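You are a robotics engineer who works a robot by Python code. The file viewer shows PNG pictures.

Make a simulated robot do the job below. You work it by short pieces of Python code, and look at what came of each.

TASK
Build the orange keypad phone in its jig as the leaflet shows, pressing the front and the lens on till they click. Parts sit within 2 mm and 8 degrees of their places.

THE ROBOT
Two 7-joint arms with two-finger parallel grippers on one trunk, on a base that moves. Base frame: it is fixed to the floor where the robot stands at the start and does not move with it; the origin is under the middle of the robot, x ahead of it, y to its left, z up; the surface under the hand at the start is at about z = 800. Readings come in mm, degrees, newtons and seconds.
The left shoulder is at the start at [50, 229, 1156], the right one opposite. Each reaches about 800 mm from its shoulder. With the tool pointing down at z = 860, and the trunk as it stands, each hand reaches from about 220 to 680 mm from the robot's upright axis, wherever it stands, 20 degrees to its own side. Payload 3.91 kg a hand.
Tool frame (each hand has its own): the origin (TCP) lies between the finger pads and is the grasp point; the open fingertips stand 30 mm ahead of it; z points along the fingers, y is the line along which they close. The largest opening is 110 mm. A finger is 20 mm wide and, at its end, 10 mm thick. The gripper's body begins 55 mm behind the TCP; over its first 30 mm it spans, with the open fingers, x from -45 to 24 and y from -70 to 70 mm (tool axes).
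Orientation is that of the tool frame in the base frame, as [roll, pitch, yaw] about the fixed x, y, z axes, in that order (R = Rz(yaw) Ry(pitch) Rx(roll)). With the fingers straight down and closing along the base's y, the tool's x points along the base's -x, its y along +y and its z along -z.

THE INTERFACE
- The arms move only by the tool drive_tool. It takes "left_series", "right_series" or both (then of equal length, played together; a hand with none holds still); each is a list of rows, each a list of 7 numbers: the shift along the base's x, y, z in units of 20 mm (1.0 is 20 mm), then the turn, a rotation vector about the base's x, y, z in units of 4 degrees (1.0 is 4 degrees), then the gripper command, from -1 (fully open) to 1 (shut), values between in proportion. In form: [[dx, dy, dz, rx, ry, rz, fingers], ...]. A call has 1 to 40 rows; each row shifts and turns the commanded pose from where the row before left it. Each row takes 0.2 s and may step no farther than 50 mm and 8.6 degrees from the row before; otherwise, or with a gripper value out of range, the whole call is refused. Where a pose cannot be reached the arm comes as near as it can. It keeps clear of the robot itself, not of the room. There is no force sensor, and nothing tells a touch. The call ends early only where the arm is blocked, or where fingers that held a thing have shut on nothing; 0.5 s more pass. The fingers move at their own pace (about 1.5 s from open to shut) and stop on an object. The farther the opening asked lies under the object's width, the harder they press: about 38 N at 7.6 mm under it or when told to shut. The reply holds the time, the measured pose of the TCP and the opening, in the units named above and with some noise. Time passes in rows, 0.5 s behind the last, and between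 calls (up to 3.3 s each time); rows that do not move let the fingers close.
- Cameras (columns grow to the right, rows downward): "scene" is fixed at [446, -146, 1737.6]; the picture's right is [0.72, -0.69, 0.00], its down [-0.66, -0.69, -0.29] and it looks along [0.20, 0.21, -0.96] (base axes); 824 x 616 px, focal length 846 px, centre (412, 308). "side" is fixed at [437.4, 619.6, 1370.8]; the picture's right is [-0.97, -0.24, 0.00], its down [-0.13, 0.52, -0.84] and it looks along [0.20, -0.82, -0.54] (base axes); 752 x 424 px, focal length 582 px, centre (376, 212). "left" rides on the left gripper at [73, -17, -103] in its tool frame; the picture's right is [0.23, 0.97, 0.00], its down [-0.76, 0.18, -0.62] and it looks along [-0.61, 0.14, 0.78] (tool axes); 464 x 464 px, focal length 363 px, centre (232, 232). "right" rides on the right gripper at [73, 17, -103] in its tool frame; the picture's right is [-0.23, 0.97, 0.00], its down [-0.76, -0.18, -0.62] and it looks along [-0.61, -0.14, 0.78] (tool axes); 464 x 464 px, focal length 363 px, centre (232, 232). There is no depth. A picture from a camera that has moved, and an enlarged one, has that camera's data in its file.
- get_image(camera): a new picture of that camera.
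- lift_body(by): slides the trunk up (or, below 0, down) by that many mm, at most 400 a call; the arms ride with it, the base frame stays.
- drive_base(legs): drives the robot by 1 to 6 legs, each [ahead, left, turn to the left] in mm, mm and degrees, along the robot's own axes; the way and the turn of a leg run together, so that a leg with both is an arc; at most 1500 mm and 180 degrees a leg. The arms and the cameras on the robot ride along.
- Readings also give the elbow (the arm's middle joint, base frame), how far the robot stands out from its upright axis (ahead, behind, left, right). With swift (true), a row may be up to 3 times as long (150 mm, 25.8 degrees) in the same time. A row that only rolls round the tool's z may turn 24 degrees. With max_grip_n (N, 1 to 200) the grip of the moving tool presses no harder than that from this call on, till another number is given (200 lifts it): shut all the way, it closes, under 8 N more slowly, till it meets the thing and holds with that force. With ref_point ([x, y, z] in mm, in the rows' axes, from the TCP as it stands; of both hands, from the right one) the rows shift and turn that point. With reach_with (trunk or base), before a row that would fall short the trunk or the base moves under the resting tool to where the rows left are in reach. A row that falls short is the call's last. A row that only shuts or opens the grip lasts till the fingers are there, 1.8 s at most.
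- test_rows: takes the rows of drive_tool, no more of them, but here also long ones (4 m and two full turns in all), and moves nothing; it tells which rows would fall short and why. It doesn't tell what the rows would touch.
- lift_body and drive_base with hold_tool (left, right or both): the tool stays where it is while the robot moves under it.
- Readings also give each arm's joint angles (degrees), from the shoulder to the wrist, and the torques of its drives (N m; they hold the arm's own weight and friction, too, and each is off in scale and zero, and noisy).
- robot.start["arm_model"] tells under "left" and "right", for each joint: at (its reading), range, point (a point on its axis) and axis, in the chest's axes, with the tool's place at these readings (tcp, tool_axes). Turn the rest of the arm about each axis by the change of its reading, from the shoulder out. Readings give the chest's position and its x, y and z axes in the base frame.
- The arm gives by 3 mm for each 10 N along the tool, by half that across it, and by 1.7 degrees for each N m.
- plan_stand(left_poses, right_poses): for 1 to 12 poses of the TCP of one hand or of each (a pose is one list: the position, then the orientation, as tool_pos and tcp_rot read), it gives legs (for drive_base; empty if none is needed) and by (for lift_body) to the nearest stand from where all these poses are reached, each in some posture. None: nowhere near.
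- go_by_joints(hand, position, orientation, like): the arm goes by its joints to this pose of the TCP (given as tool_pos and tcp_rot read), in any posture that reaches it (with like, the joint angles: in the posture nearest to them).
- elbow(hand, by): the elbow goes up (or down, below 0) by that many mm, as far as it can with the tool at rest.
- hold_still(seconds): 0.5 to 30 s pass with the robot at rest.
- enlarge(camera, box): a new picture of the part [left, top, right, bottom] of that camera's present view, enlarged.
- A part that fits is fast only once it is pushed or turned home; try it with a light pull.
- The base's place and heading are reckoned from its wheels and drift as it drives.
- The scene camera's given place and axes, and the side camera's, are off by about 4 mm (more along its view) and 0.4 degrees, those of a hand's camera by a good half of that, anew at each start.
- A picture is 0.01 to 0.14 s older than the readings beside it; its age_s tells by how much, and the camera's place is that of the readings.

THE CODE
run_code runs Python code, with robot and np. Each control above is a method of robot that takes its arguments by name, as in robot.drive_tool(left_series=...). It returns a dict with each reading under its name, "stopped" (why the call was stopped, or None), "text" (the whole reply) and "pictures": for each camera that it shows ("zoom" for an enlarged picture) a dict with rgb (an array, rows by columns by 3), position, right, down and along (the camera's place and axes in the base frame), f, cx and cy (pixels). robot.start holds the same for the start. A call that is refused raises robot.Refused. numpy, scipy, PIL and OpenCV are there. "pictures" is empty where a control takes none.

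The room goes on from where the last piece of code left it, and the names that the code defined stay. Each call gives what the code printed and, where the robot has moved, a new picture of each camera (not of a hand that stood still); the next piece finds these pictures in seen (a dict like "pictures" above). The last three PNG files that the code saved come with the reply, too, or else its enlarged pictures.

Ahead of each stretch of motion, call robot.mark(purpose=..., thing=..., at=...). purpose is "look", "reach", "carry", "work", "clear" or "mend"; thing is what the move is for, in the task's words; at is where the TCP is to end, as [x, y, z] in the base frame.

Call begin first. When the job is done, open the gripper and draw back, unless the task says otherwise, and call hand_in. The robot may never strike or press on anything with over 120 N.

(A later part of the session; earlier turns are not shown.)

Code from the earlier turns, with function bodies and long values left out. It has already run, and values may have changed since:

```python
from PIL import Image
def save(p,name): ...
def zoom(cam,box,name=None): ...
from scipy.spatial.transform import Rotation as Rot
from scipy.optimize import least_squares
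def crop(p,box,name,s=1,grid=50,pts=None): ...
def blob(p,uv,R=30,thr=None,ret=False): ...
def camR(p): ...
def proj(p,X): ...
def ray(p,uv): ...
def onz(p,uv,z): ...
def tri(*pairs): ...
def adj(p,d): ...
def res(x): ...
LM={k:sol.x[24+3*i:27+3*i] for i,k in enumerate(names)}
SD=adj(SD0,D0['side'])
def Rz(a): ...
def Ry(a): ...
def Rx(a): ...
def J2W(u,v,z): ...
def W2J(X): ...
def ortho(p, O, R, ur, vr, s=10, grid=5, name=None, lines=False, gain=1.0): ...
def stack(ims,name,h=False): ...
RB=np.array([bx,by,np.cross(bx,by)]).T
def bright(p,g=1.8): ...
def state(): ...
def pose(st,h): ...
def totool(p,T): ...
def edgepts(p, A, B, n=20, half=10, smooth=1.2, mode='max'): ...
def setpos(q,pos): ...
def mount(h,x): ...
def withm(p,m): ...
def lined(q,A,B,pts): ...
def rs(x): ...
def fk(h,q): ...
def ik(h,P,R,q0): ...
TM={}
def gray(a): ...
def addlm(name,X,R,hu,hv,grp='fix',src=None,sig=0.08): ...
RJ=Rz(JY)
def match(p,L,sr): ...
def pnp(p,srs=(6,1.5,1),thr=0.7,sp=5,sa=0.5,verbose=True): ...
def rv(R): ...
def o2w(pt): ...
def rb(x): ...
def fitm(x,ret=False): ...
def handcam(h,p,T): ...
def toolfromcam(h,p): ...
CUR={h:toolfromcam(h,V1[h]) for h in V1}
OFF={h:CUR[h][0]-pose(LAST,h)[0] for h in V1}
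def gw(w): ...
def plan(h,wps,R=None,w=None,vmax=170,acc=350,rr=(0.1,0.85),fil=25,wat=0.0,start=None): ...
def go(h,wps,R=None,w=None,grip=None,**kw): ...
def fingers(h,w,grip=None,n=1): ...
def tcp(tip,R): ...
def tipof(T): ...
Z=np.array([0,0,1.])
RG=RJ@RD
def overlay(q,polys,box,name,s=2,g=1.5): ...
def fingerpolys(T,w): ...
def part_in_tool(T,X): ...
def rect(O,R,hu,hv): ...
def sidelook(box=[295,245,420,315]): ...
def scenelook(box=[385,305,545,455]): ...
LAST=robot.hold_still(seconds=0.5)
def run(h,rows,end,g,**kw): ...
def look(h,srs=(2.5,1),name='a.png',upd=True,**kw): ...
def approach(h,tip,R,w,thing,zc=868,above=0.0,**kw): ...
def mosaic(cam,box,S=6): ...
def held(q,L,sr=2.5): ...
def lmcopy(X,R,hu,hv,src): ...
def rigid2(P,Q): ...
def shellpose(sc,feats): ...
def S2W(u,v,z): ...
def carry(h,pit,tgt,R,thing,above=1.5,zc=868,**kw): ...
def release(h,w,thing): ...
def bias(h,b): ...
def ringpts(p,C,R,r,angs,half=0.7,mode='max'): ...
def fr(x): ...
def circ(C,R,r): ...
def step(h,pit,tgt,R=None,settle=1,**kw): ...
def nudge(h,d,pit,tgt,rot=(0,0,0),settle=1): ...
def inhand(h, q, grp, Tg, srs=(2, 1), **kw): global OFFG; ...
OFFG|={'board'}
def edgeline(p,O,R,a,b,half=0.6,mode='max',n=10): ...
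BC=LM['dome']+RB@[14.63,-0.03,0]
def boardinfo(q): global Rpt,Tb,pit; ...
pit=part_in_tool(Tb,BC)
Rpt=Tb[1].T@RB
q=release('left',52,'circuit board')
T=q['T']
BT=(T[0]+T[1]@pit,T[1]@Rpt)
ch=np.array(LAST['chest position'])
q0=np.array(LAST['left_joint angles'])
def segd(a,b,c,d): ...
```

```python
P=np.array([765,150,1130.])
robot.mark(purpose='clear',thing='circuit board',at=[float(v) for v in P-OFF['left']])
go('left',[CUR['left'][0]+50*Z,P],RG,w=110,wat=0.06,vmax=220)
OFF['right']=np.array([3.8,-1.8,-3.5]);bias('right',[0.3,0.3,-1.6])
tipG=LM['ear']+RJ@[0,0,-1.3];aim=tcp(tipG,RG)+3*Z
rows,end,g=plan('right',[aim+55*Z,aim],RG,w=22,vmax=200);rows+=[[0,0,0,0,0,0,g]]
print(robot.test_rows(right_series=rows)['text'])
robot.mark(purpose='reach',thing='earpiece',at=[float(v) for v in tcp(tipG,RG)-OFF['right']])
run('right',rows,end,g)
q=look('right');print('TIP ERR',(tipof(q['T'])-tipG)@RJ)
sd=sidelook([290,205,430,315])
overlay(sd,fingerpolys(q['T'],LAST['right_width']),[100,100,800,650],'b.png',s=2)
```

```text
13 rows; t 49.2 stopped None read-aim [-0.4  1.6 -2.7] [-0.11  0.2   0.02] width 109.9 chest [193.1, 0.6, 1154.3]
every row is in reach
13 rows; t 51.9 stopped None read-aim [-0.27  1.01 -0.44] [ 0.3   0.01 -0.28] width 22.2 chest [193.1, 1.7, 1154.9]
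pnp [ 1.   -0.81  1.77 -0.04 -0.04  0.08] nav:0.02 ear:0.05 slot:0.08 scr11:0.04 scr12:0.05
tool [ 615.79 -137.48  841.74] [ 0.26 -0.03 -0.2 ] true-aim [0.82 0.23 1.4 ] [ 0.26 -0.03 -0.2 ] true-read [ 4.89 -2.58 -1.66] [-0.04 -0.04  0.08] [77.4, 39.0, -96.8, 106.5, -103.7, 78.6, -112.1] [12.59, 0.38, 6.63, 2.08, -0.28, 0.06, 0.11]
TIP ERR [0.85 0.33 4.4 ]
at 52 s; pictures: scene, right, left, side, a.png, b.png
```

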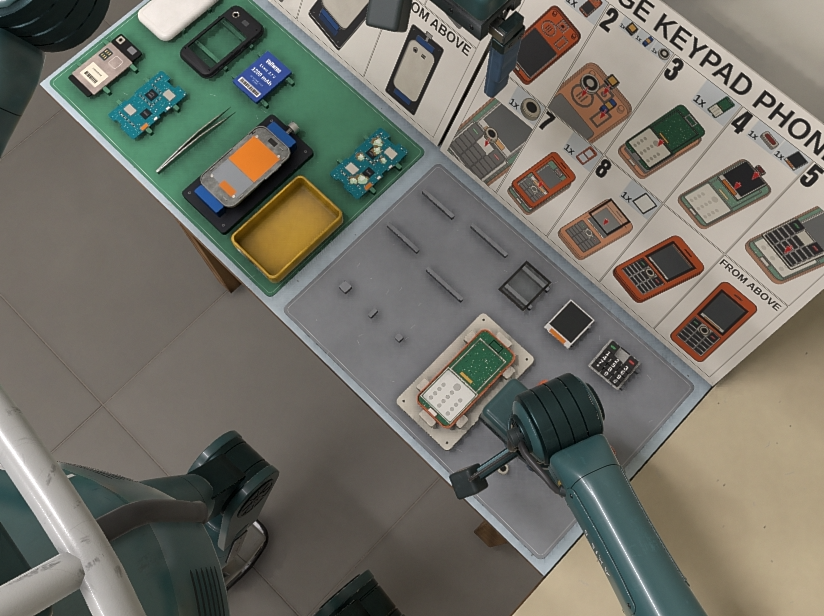

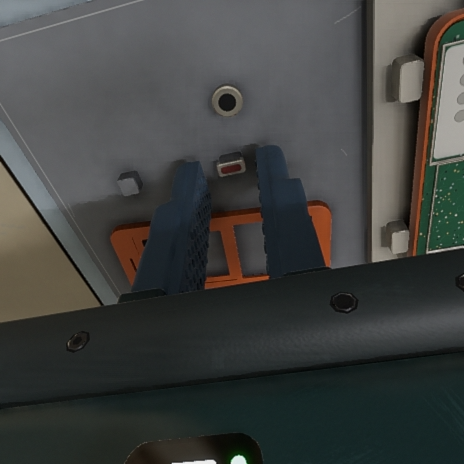

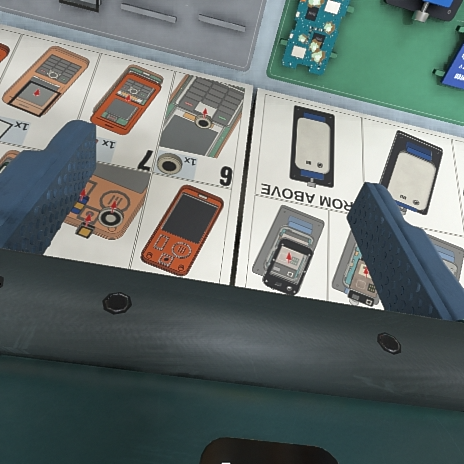

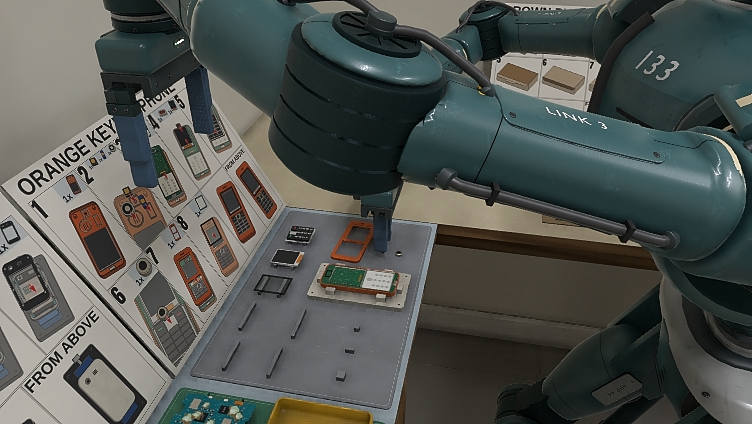

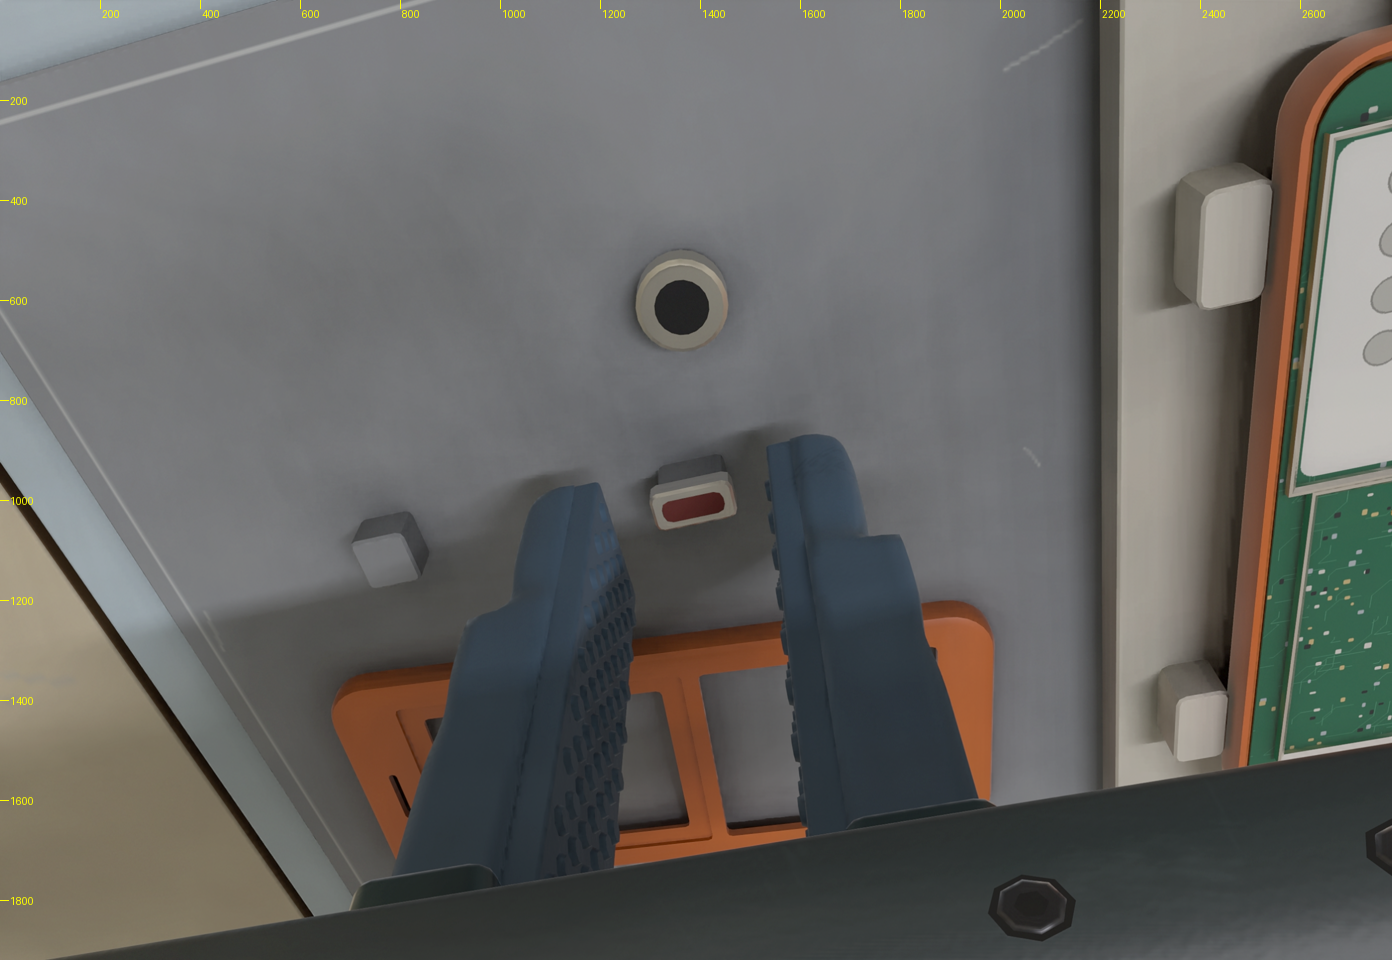

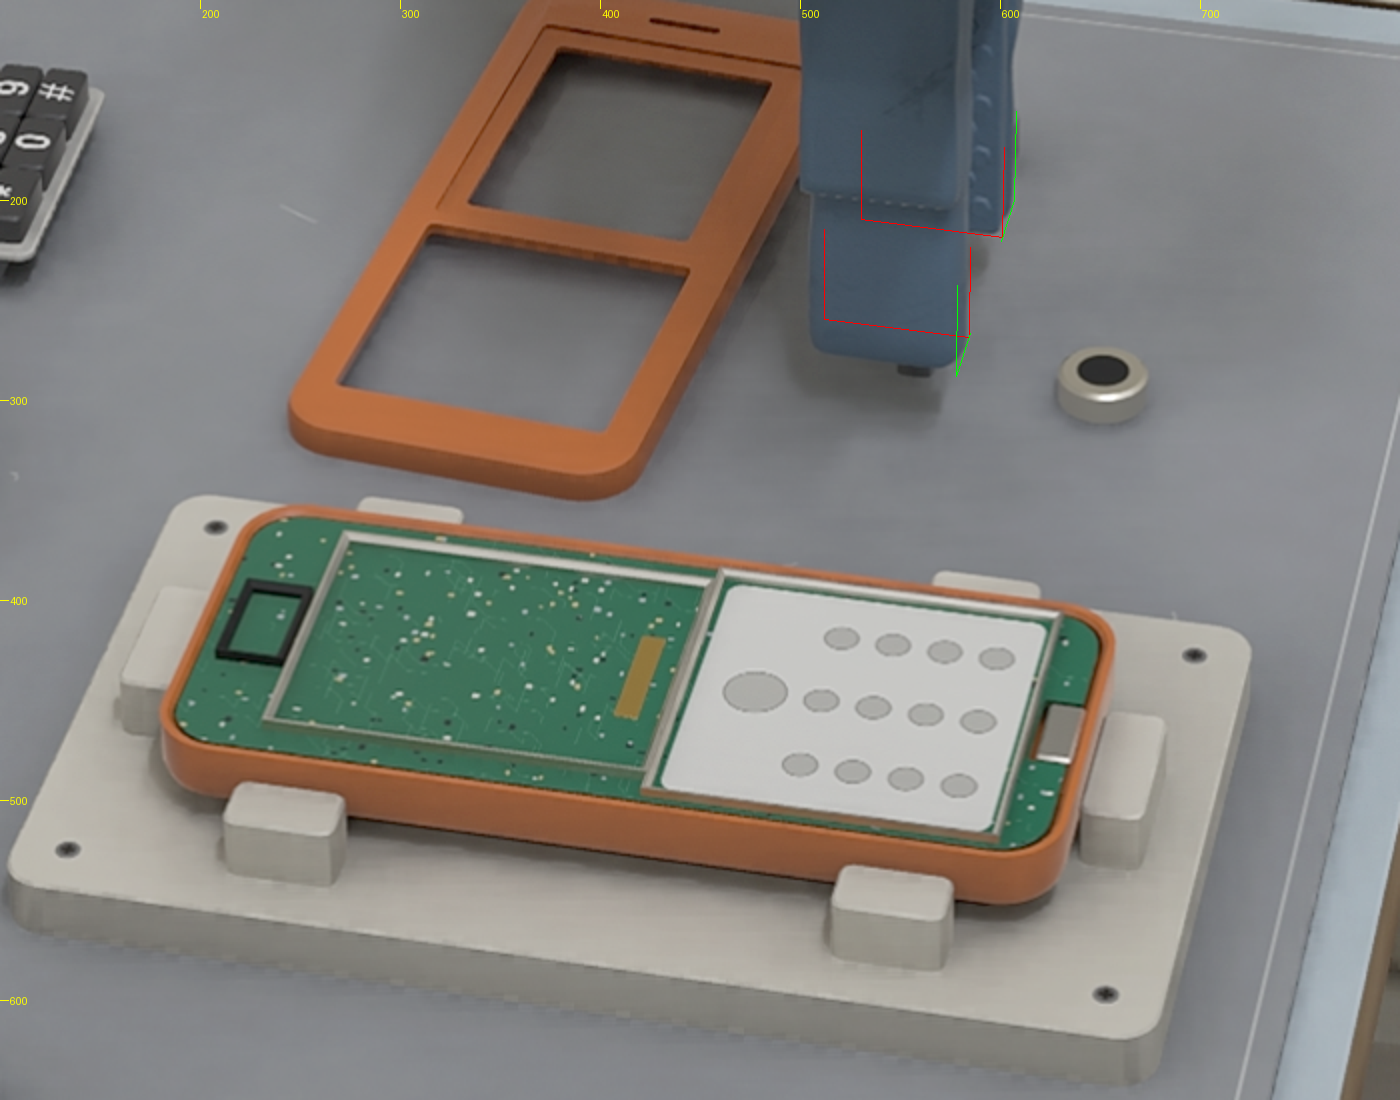

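```python
sc=scenelook()
BL={k:(L['X']-BC)@RB for k,L in TM.items() if L['grp']=='board'}
def boardpose(views,BT):
    for it in range(2):
        O=[]
        for p in views:
            for k,x in BL.items():
                L=dict(TM[k]);L['X']=BT[0]+BT[1]@x;L['R']=BT[1];m=match(p,L,1.5)
                if m and m[1]>0.8:O.append((p,x,m[2]))
        def f(d):
            R=Rot.from_rotvec(d[3:],degrees=True).as_matrix()@BT[1]
            return np.concatenate([(proj(p,BT[0]+d[:3]+R@x)-uv)/0.3 for p,x,uv in O])
        d=least_squares(f,np.zeros(6),loss='soft_l1').x;BT=(BT[0]+d[:3],Rot.from_rotvec(d[3:],degrees=True).as_matrix()@BT[1])
    print('board',len(O),W2J(BT[0]),rv(RJ.T@BT[1]))
    for k,x in BL.items():
        L=dict(TM[k]);L['X']=BT[0]+BT[1]@x;L['R']=BT[1];L['grp']='boardin';TM['i'+k]=L
    return BT
BT=boardpose([sc,sd],BT)
def B2W(u,v,z): 
    X=BT[0]+BT[1]@[u,v,0];X[2]=z;return X
stack([ortho(p,B2W(0,0,820.0),BT[1],(-58,58),(-26,26),s=14,grid=2 if 0 else 5,gain=1.2) for p in (sc,sd)],'b.png')
SCB,SDB=sc,sd
OFF['right']=np.array([4.5,-2.3,-2.0])
q=step('right',np.array([0,0,30.]),tipG,RG)
```

```text
board 44 [ -0.13   0.05 818.7 ] [-0.01 -0.06 -0.  ]
3 rows; t 52.7 stopped None read-aim [ 0.63 -0.59  1.06] [-0.4  -0.12  0.22] width 22.2 chest [193.1, 1.6, 1154.9]
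pnp [-0.15  0.45 -1.31 -0.04  0.05  0.1 ] nav:0.03 ear:0.06 slot:0.05 scr11:0.08 scr12:0.01 ib6:0.03
tool [ 615.39 -137.79  837.04] [-0.44 -0.07  0.32] true-aim [ 0.41 -0.07 -0.3 ] [-0.44 -0.07  0.32] true-read [ 4.29 -1.79 -3.36] [-0.04  0.05  0.1 ] [77.1, 38.5, -97.3, 106.2, -104.4, 78.7, -112.2] [12.95, 0.59, 6.41, 1.92, -0.08, 0.13, 0.11]
asked [-0.79 -0.22 -4.35] PART ERR (J) [ 0.44 -0.32 -0.3 ] tip z 807.04
at 53 s; pictures: scene, right, side, b.png, a.png
```

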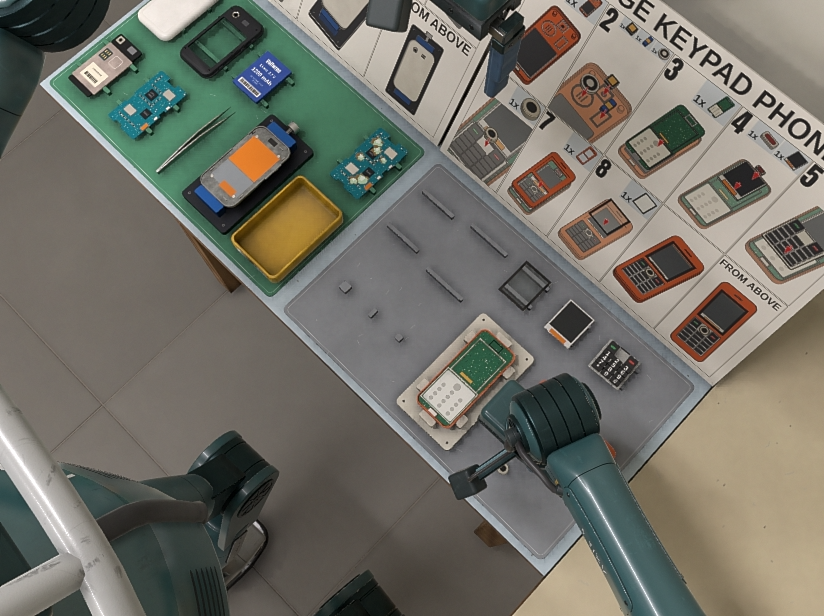

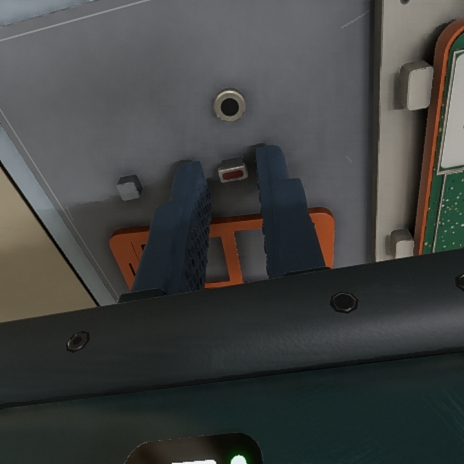

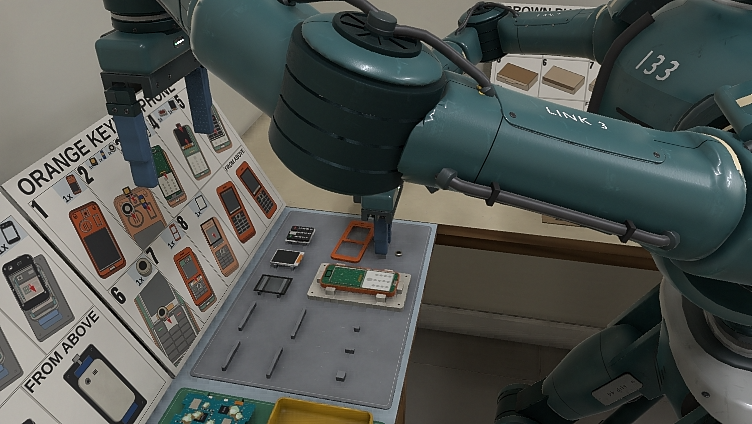

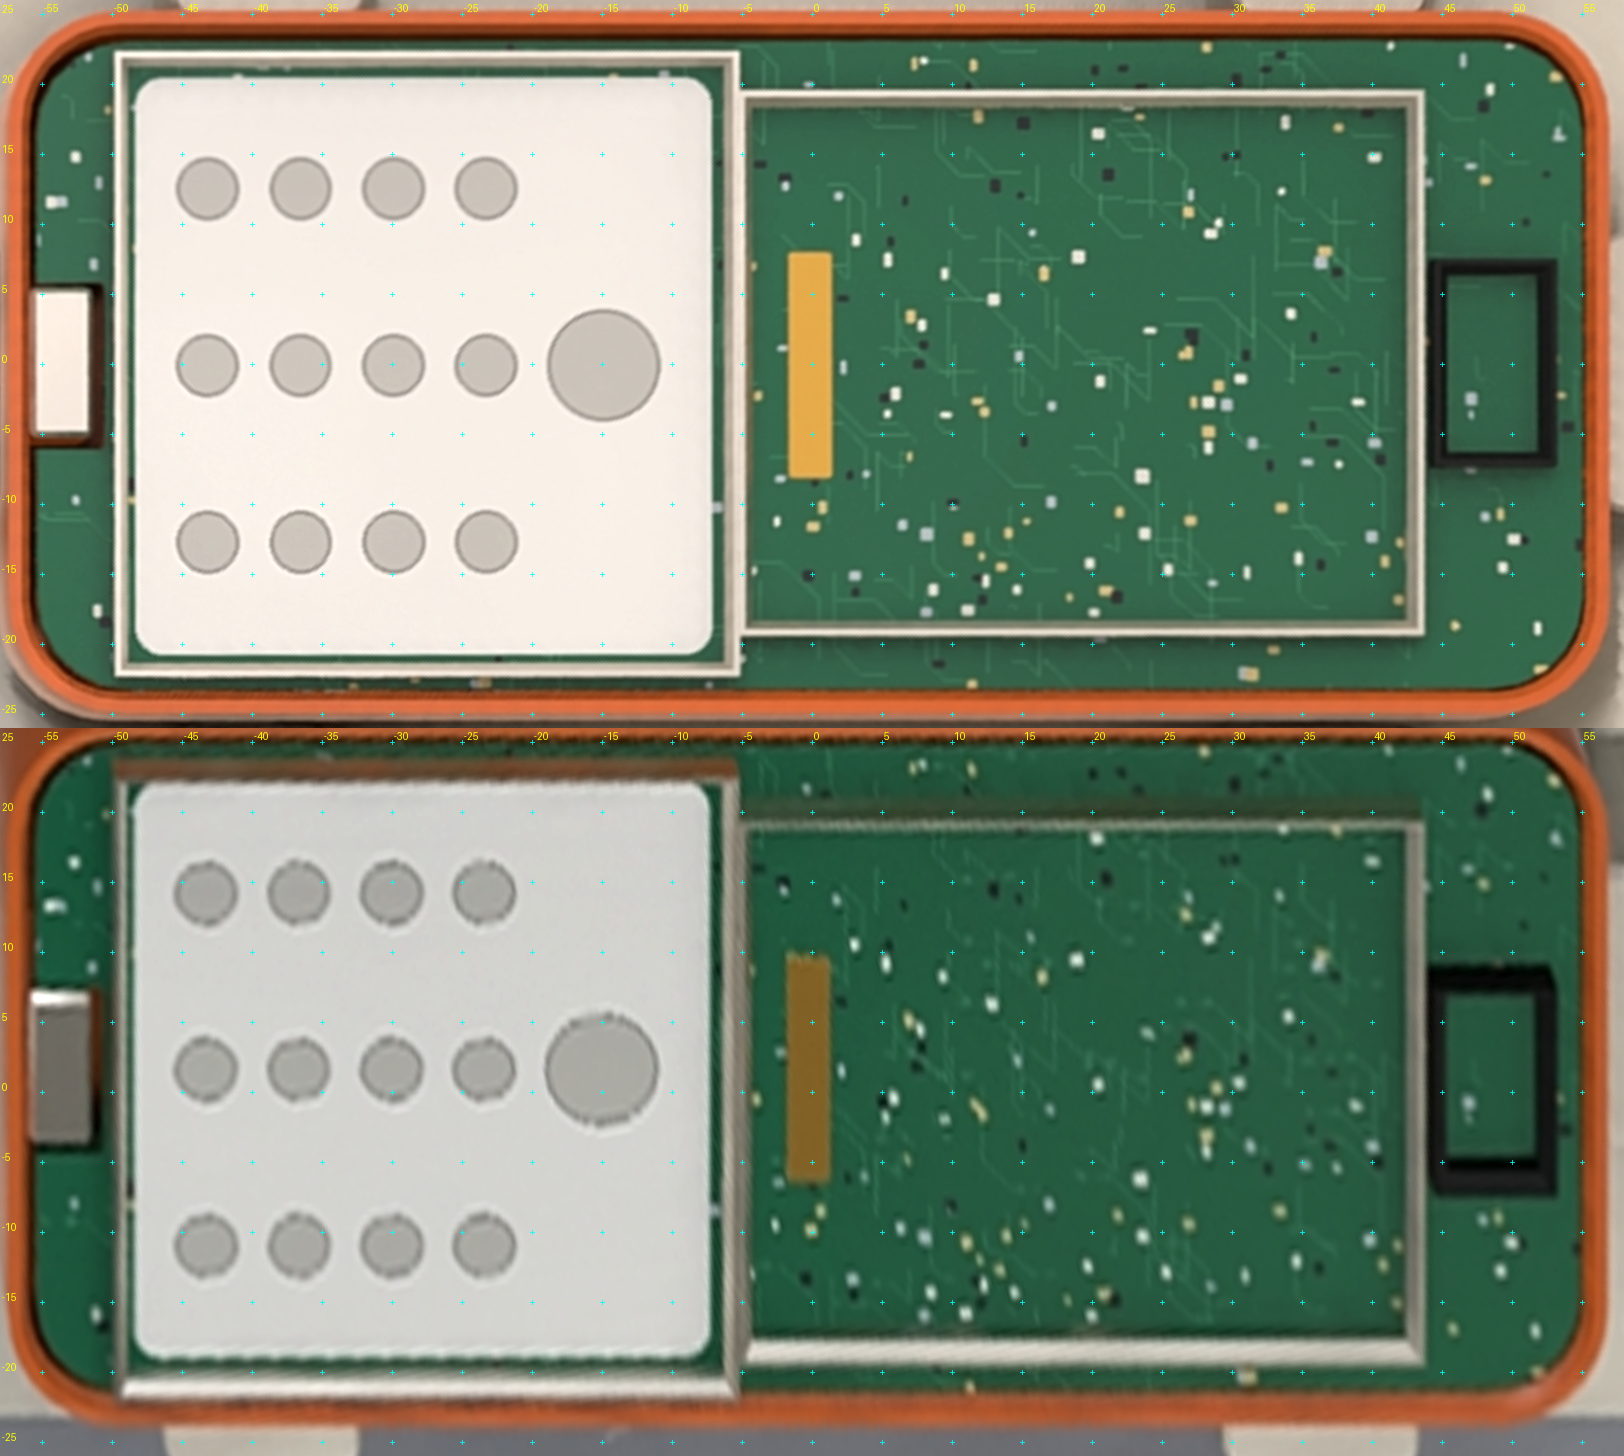

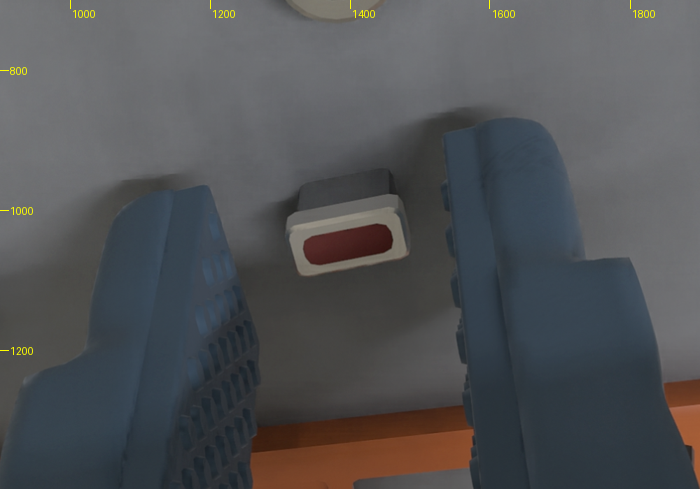

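```python
q0=q;OFFG|={'ear'};Le=lmcopy(LM['ear'],RJ,3.5,5,q0)
fingers('right',0,grip=6)
q=look('right',name=None,upd=False);m=held(q,Le)
stack([ortho(bright(p,1.3),LM['ear'],RJ,(-9,7),(-9,9),s=30,grid=2) for p in (q0,q)],'a.png',h=True)
print(part_in_tool(q['T'],LM['ear']+RJ@m[0]))
```

```text
1 rows; t 53.9 stopped None read-aim [ 0.33 -0.53  1.28] [ 0.04 -0.05 -0.1 ] width 11.3 chest [193.1, 1.6, 1154.9]
pnp [-0.14  0.5  -1.28 -0.03  0.05  0.08] nav:0.03 slot:0.03 scr11:0.05 scr12:0.03 ib6:0.04
tool [ 615.39 -137.76  837.06] [-0.43 -0.06  0.3 ] true-aim [ 0.12  0.01 -0.06] [ 0.01  0.   -0.02] true-read [ 4.29 -1.76 -3.34] [-0.03  0.05  0.08] [77.1, 38.6, -97.3, 106.2, -104.4, 78.6, -112.2] [11.86, 0.22, 6.64, 1.59, -0.1, 0.1, 0.11]
part shift (array([ 0.26, -0.39,  0.  ]), np.float32(0.9569353))
[ 0.18 -0.12 28.42]
at 54 s; pictures: scene, right, side, a.png
```

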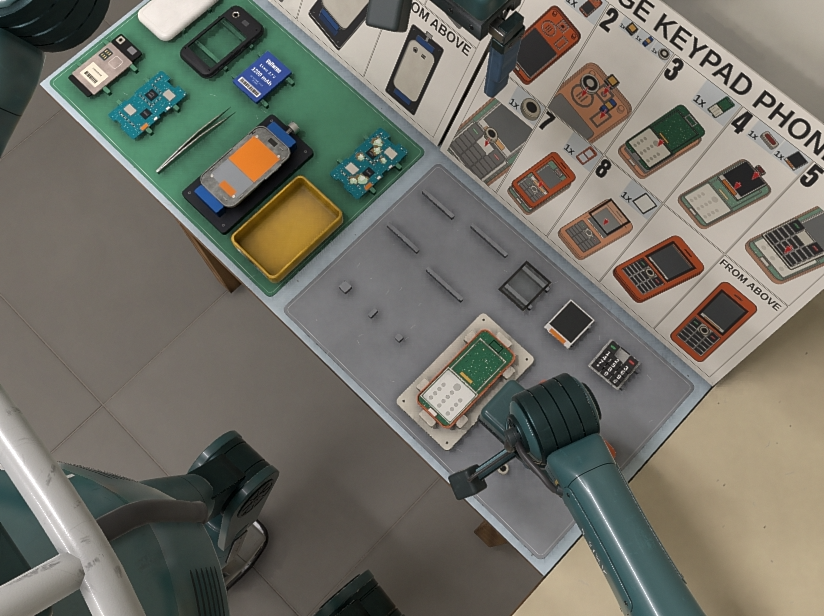

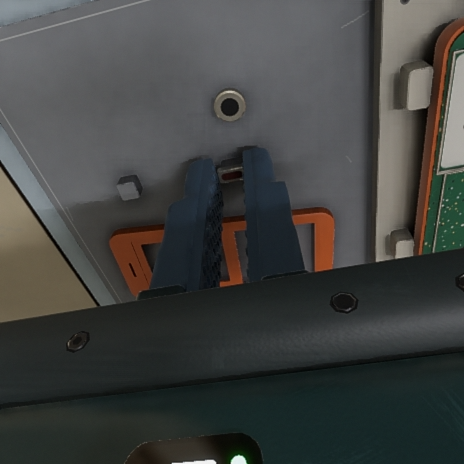

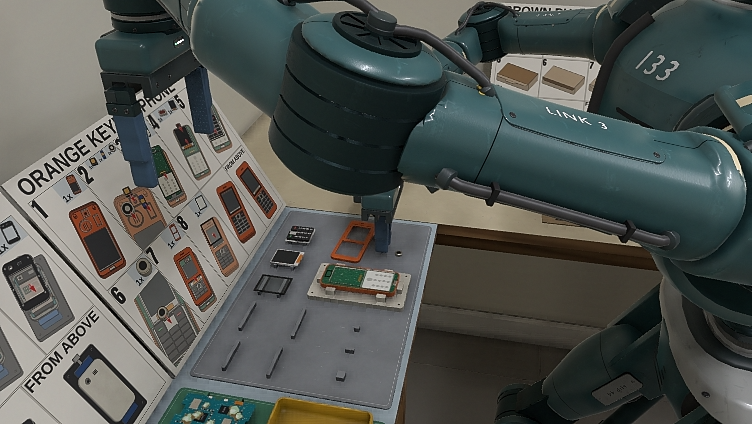

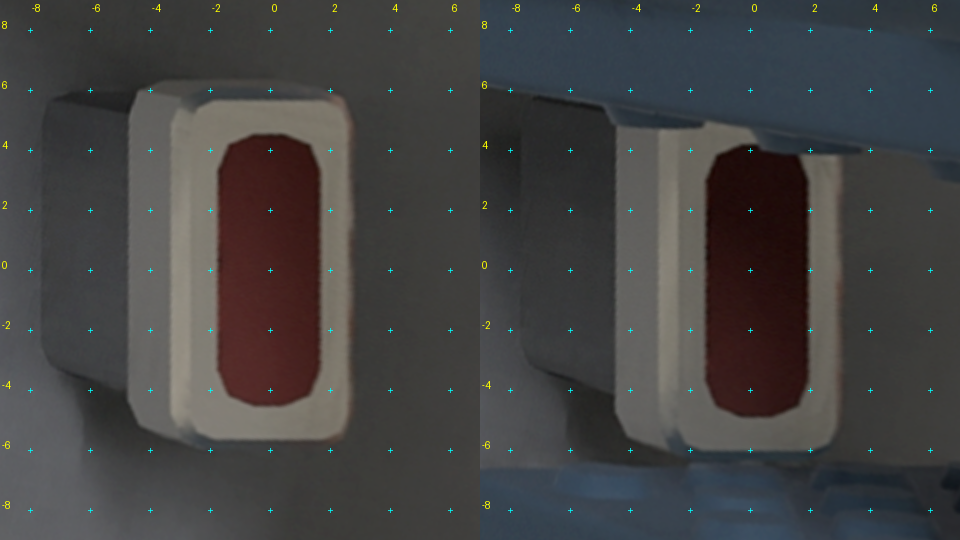

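```python
pit=part_in_tool(q['T'],LM['ear']+RJ@[0.03,-0.34,0.4]);qg=q
tgt=B2W(48.75,0,820.75+30-pit[2])
bias('right',[0.3,0.6,0.2])
q=carry('right',pit,tgt,CUR['right'][1],'earpiece',above=1.6,zc=868)
T=q['T'];X=T[0]+T[1]@pit
pl=[(rect(X,T[1],1.72,4.55),(0,255,255)),(rect(X-2.9*Z,T[1],3,6),(255,0,255)),(rect(B2W(48.75,0,820),RJ,4.5,7.5),(0,255,0))]
overlay(q,pl,[1150,800,1650,1250],'b.png',s=1.8)
```

```text
11 rows; t 56.2 stopped None read-aim [-2.34 -0.59  0.35] [-0.06  0.05 -0.1 ] width 11.3 chest [193.1, 1.6, 1154.9]
pnp [ 0.61  0.6  -0.26 -0.01  0.11  0.15] sTL:0.01 k3:0.01 k4:0.01 k5:0.01 scr10:0.06 scr12:0.14 ib0:0.02 ib1:0.02 ib2:0.01 ib3:0.04 ib6:0.01
tool [674.44 -34.52 852.29] [-0.51  0.09  0.37] true-aim [-1.9   0.19 -0.06] [-0.08  0.16  0.05] true-read [ 4.94 -1.52 -2.41] [-0.01  0.11  0.15] [78.7, 17.3, -94.3, 83.6, -100.2, 81.7, -114.5] [14.62, -0.21, 6.69, 2.14, -0.26, 0.04, 0.16]
PART ERR (J) [-1.97  0.22  1.54] tip z 822.29
at 56 s; pictures: scene, right, side, a.png, b.png
```

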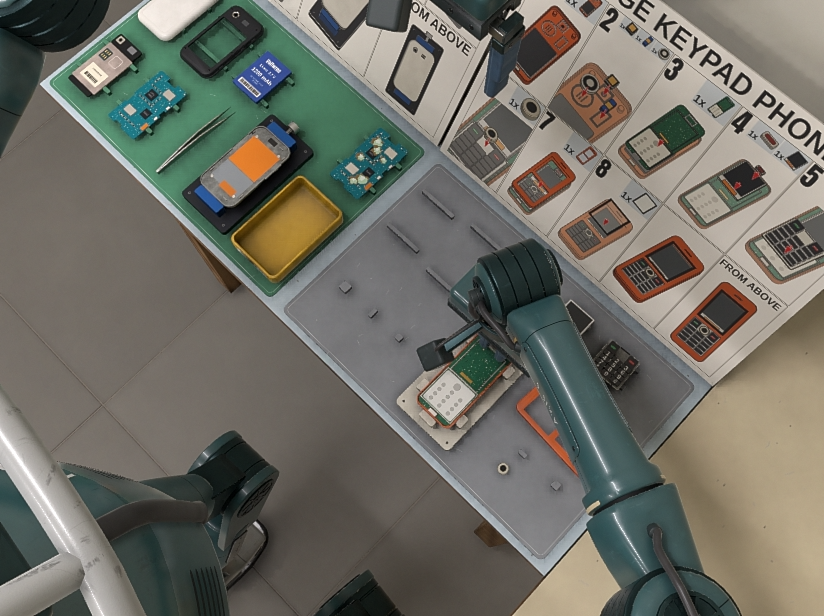

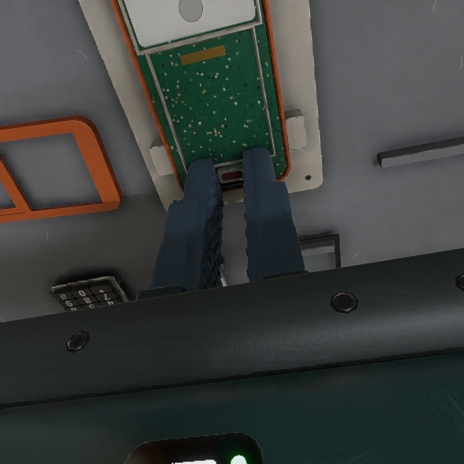

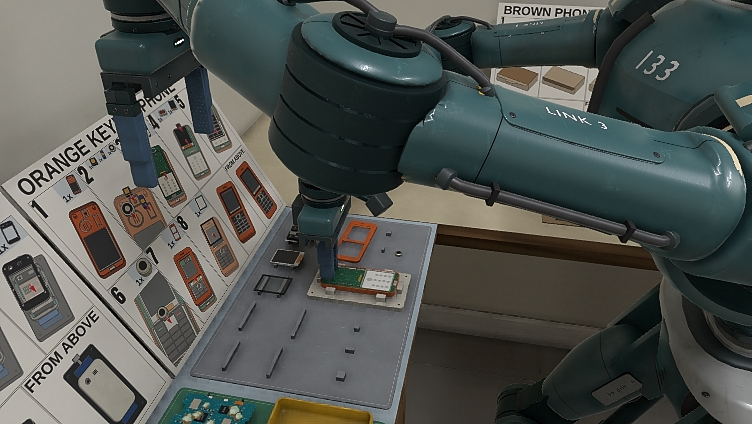

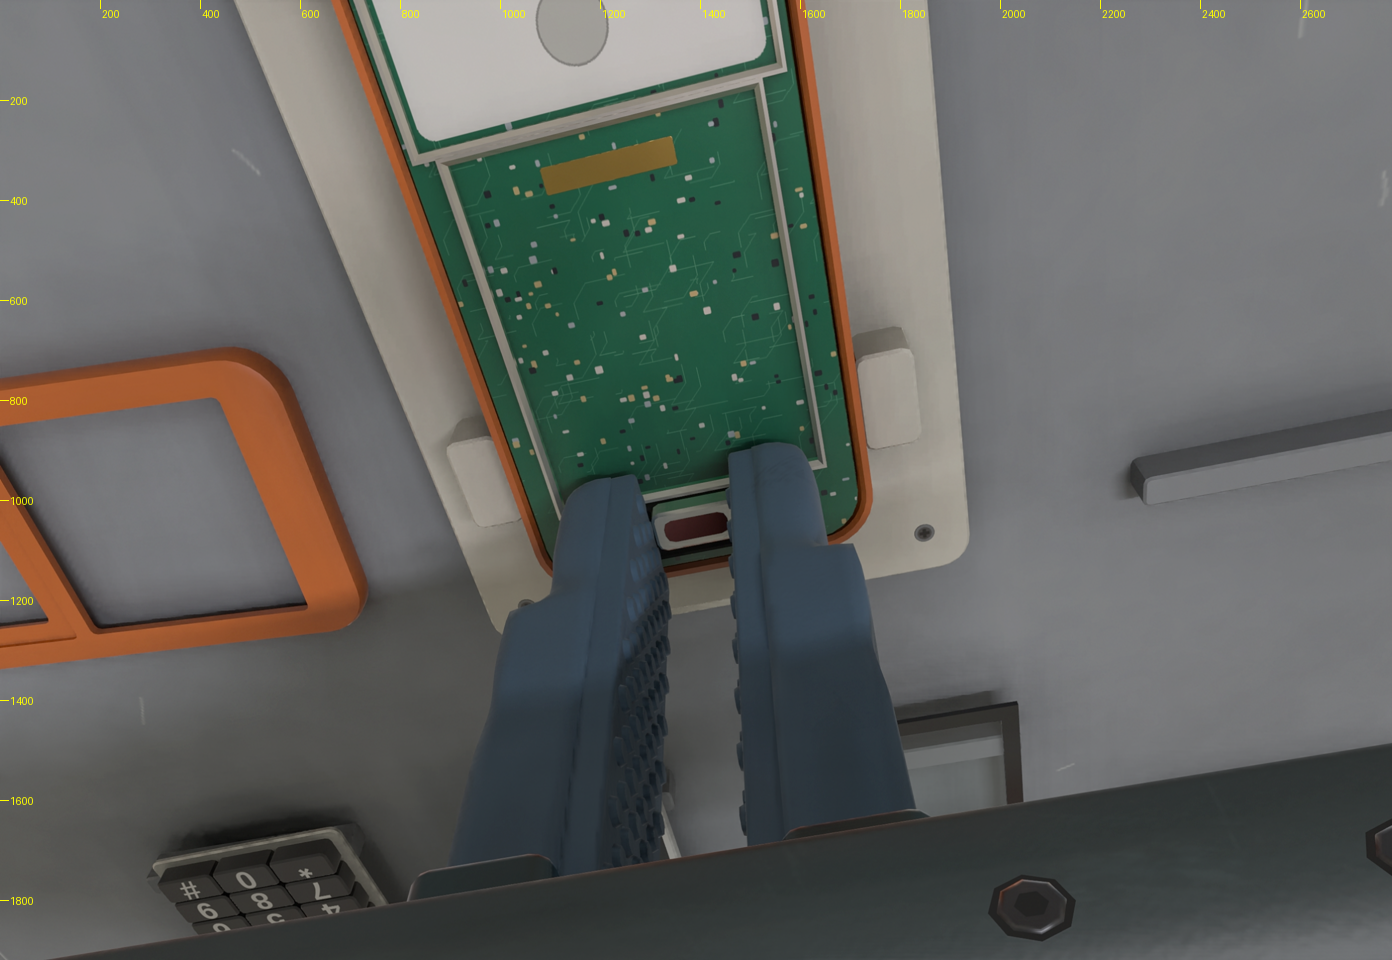

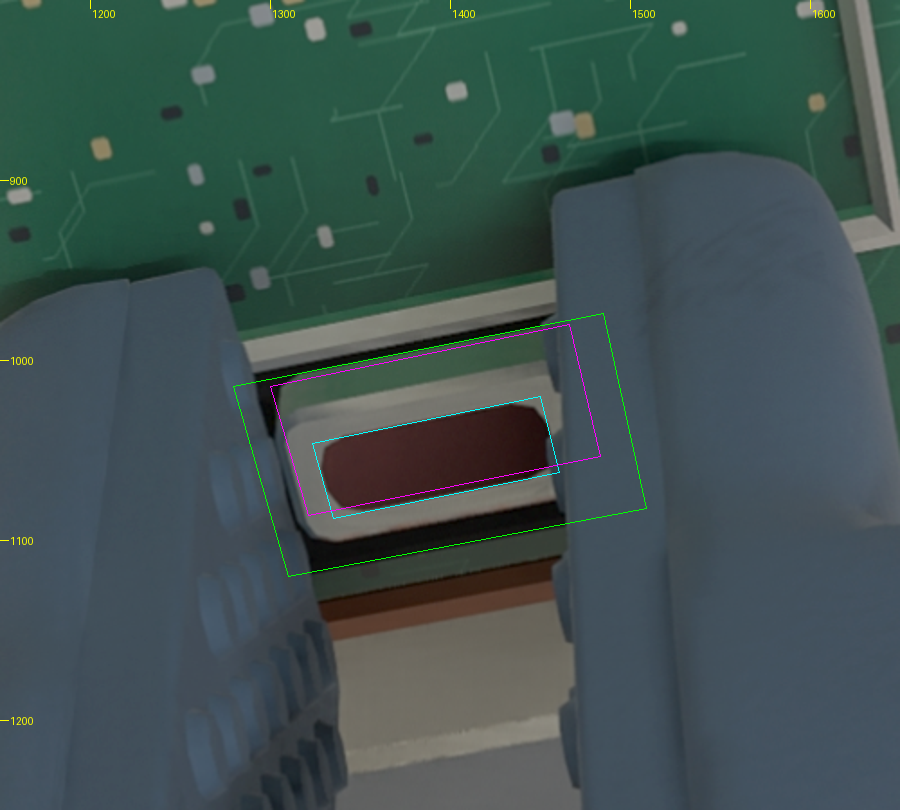

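```python
q=step('right',pit,tgt+0.15*Z)
```

```text
2 rows; t 56.8 stopped None read-aim [ 0.78 -1.53  2.1 ] [ 0.12 -0.21 -0.15] width 11.3 chest [193.1, 1.7, 1154.9]
pnp [-0.75  2.03 -1.84 -0.06  0.11  0.11] sTL:0.02 k3:0.01 k4:0.01 k5:0.01 scr10:0.10 scr12:0.06 ib0:0.01 ib1:0.04 ib2:0.01 ib3:0.02 ib4:0.00 ib5:0.03 ib6:0.01
tool [676.27 -34.14 851.03] [-0.46 -0.01  0.33] true-aim [-0.14  0.53  0.13] [ 0.06 -0.1  -0.04] true-read [ 3.57 -0.24 -3.97] [-0.06  0.11  0.11] [78.6, 17.1, -94.4, 83.0, -100.3, 81.5, -114.8] [14.2, -1.23, 6.65, 1.15, -0.07, 0.14, 0.05]
asked [ 1.69 -0.12 -1.4 ] PART ERR (J) [-0.08  0.56  0.13] tip z 821.03
at 57 s; pictures: scene, side, a.png
```

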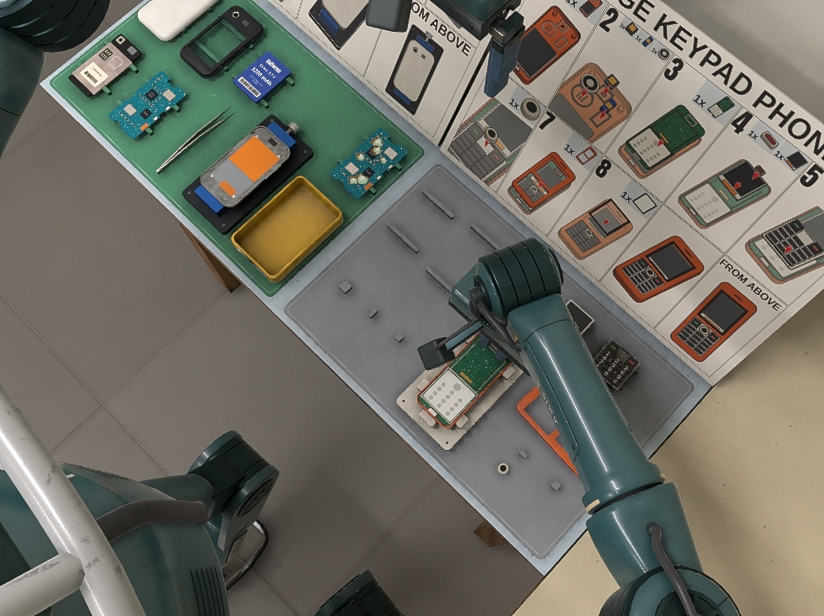

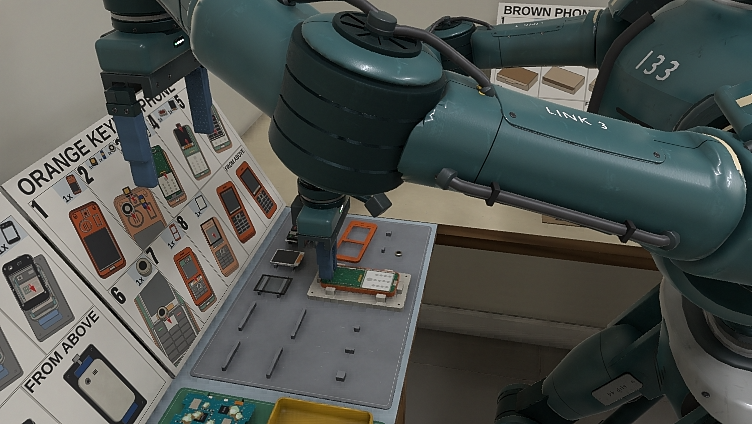

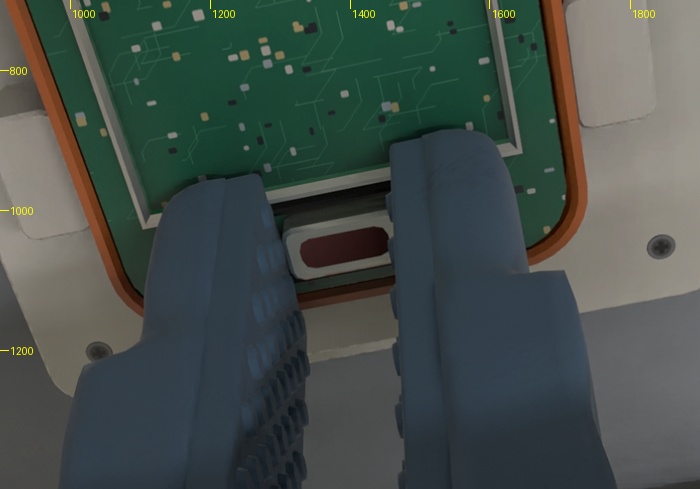

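```python
q=nudge('right',[0,-0.45,-0.2],pit,tgt)
```

```text
2 rows; t 57.3 stopped None read-aim [ 0.78 -1.96  1.41] [ 0.06 -0.01 -0.11] width 11.3 chest [193.1, 1.6, 1154.9]
pnp [-0.15  1.92 -1.28 -0.04  0.03  0.14] sTL:0.02 k3:0.01 k4:0.01 k5:0.01 scr10:0.10 scr12:0.04 ib0:0.01 ib1:0.04 ib2:0.01 ib3:0.02 ib4:0.00 ib5:0.03 ib6:0.01
tool [676.94 -34.68 850.9 ] [-0.44  0.01  0.36] true-aim [0.63 0.06 0.1 ] [0.02 0.02 0.03] true-read [ 4.34 -0.28 -3.3 ] [-0.04  0.03  0.14] [78.6, 17.1, -94.4, 82.9, -100.2, 81.4, -115.0] [14.52, -0.23, 6.92, 1.74, -0.09, 0.09, 0.1]
asked [ 0.   -0.45 -0.2 ] PART ERR (J) [0.57 0.   0.15] tip z 820.9
at 57 s; pictures: scene, side, a.png
```

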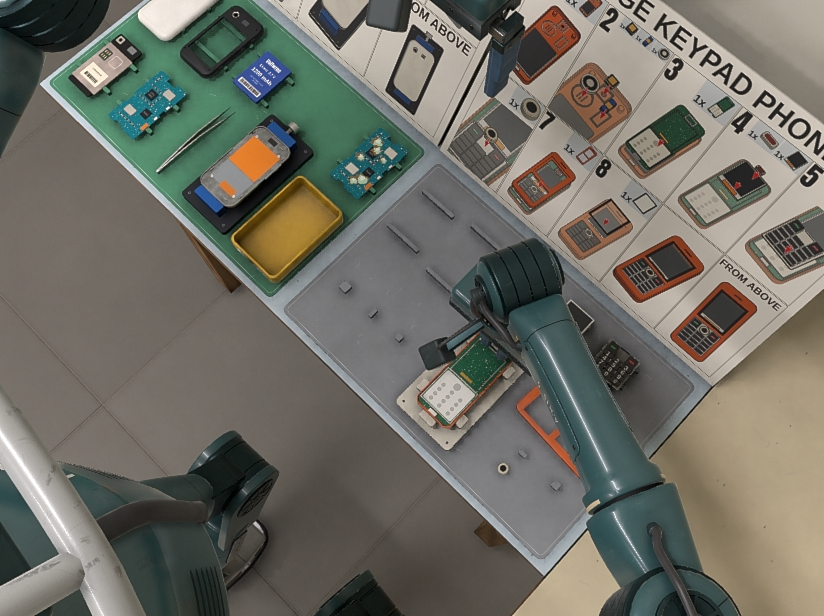

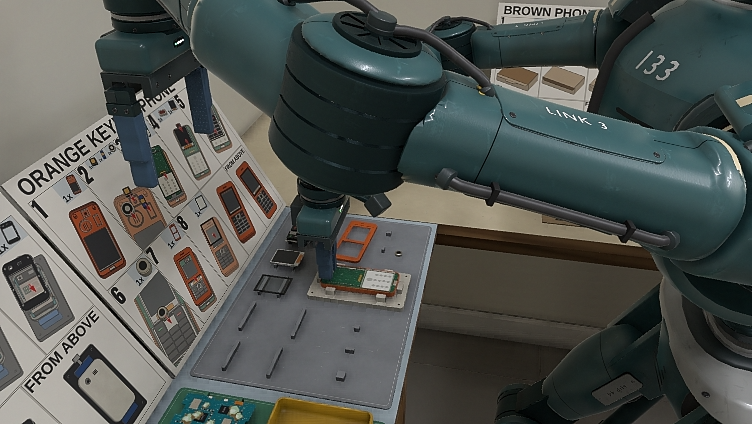

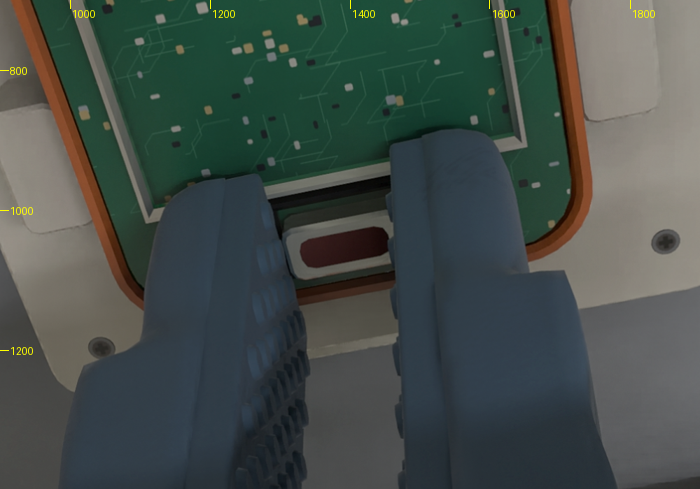

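```python
q=nudge('right',[-0.42,0,0],pit,tgt)
```

```text
2 rows; t 57.8 stopped None read-aim [ 0.26 -1.9   1.33] [ 0.05 -0.13 -0.14] width 11.3 chest [193.1, 1.6, 1154.9]
pnp [ 0.04  1.22 -1.   -0.08  0.16  0.09] sTL:0.06 k3:0.01 k4:0.01 k5:0.02 scr10:0.09 scr12:0.16 ib0:0.01 ib1:0.03 ib2:0.01 ib3:0.03 ib4:0.03 ib5:0.04 ib6:0.01
tool [676.37 -35.41 851.01] [-0.48  0.04  0.31] true-aim [ 0.03 -0.72  0.15] [-0.03  0.03 -0.05] true-read [ 4.27 -1.11 -3.19] [-0.08  0.16  0.09] [78.6, 17.3, -94.4, 83.2, -100.3, 81.4, -114.9] [14.55, -0.09, 6.55, 1.76, -0.21, 0.18, 0.1]
asked [-0.42  0.    0.  ] PART ERR (J) [-0.05 -0.72  0.26] tip z 821.01
at 58 s; pictures: scene, side, a.png
```

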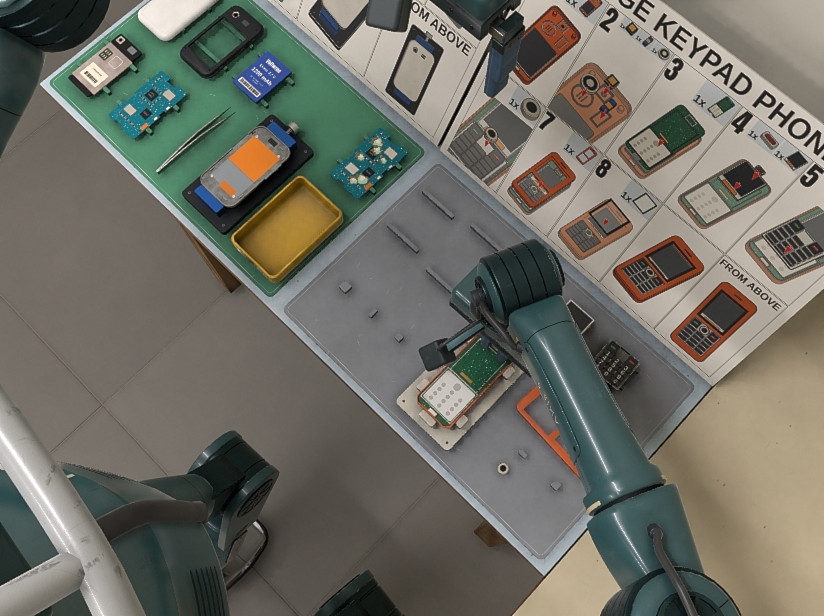

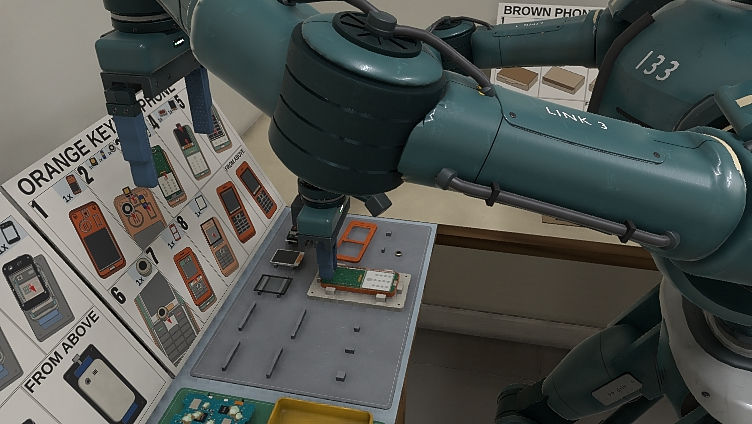

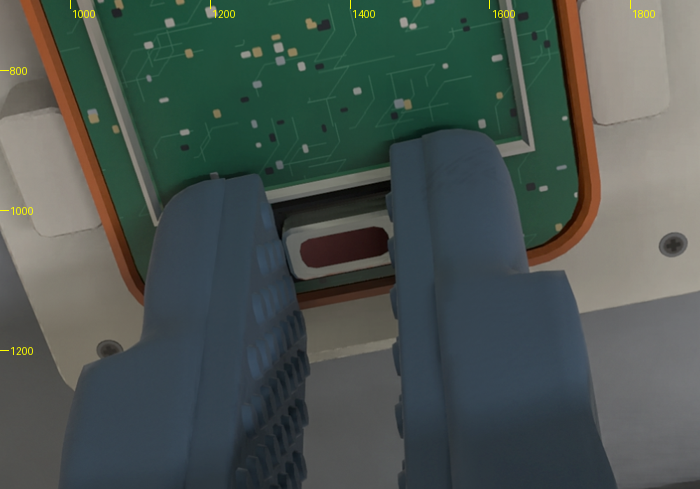

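```python
E1=np.array([1,1,0])/np.sqrt(2);E2_=np.array([1,-1,0])/np.sqrt(2)
import itertools
def bestmove(T,pit,tgt,Rdes,tiltw=0.12,maxr=2,zlo=-0.35,w=(1,1),yaw=False):
    t,R=T;best=None
    ry=-np.round(rv(R@Rdes.T)[2]/0.5)*0.5 if yaw else 0
    for a,b in itertools.product(range(-maxr,maxr+1),repeat=2):
        rot=0.5*(a*E1+b*E2_)+[0,0,ry];R2=Rot.from_rotvec(rot,degrees=True).as_matrix()@R
        e=t+R2@pit-tgt;d=-np.round(e@E1)*E1-np.round(e@E2_)*E2_-np.floor(e[2]-zlo)*Z
        e2=(e+d)@RJ;tilt=np.linalg.norm(rv(R2@Rdes.T)[:2])
        c=(w[0]*e2[0])**2+(w[1]*e2[1])**2+(tiltw*tilt)**2+(0.01 if (a or b) else 0)
        if best is None or c<best[0]: best=(c,d,rot,e2,tilt)
    print('move',best[1],'rot',best[2],'expect',best[3],'tilt',round(best[4],2));return best[1],best[2]
def fine(h,q,pit,tgt,Rdes,**kw):
    d,rot=bestmove(q['T'],pit,tgt,Rdes,**kw);CUR[h]=q['T']
    if not d.any() and not rot.any(): return q
    return nudge(h,d,pit,tgt,rot=rot)
pitb=pit+[0,0,2.5];tgtb=tgt-2.5*Z
q=fine('right',q,pitb,tgtb,RG)
```

```text
move [0. 0. 0.] rot [1.41 0.   0.  ] expect [-0.02  0.01  0.27] tilt 0.94
2 rows; t 58.4 stopped None read-aim [ 0.33 -2.19  0.79] [ 0.06 -0.1   0.11] width 11.3 chest [193.1, 1.5, 1154.9]
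pnp [-0.07  2.3  -1.29 -0.04 -0.03 -0.08] sTL:0.15 k3:0.02 k4:0.01 k5:0.02 scr10:0.21 scr12:0.20 ib0:0.03 ib1:0.04 ib2:0.03 ib3:0.05 ib4:0.03 ib5:0.06 ib6:0.01
tool [676.67 -35.5  850.56] [ 0.96 -0.09  0.34] true-aim [ 0.3  -0.09 -0.45] [ 0.02 -0.13  0.03] true-read [ 4.47 -0.2  -3.24] [-0.04 -0.03 -0.08] [78.2, 18.1, -93.9, 83.6, -100.1, 80.4, -115.4] [14.41, -0.28, 6.78, 1.91, -0.06, 0.13, 0.16]
asked [0. 0. 0.] PART ERR (J) [ 0.35 -0.08 -0.19] tip z 820.56
at 58 s; pictures: scene, side, a.png
```

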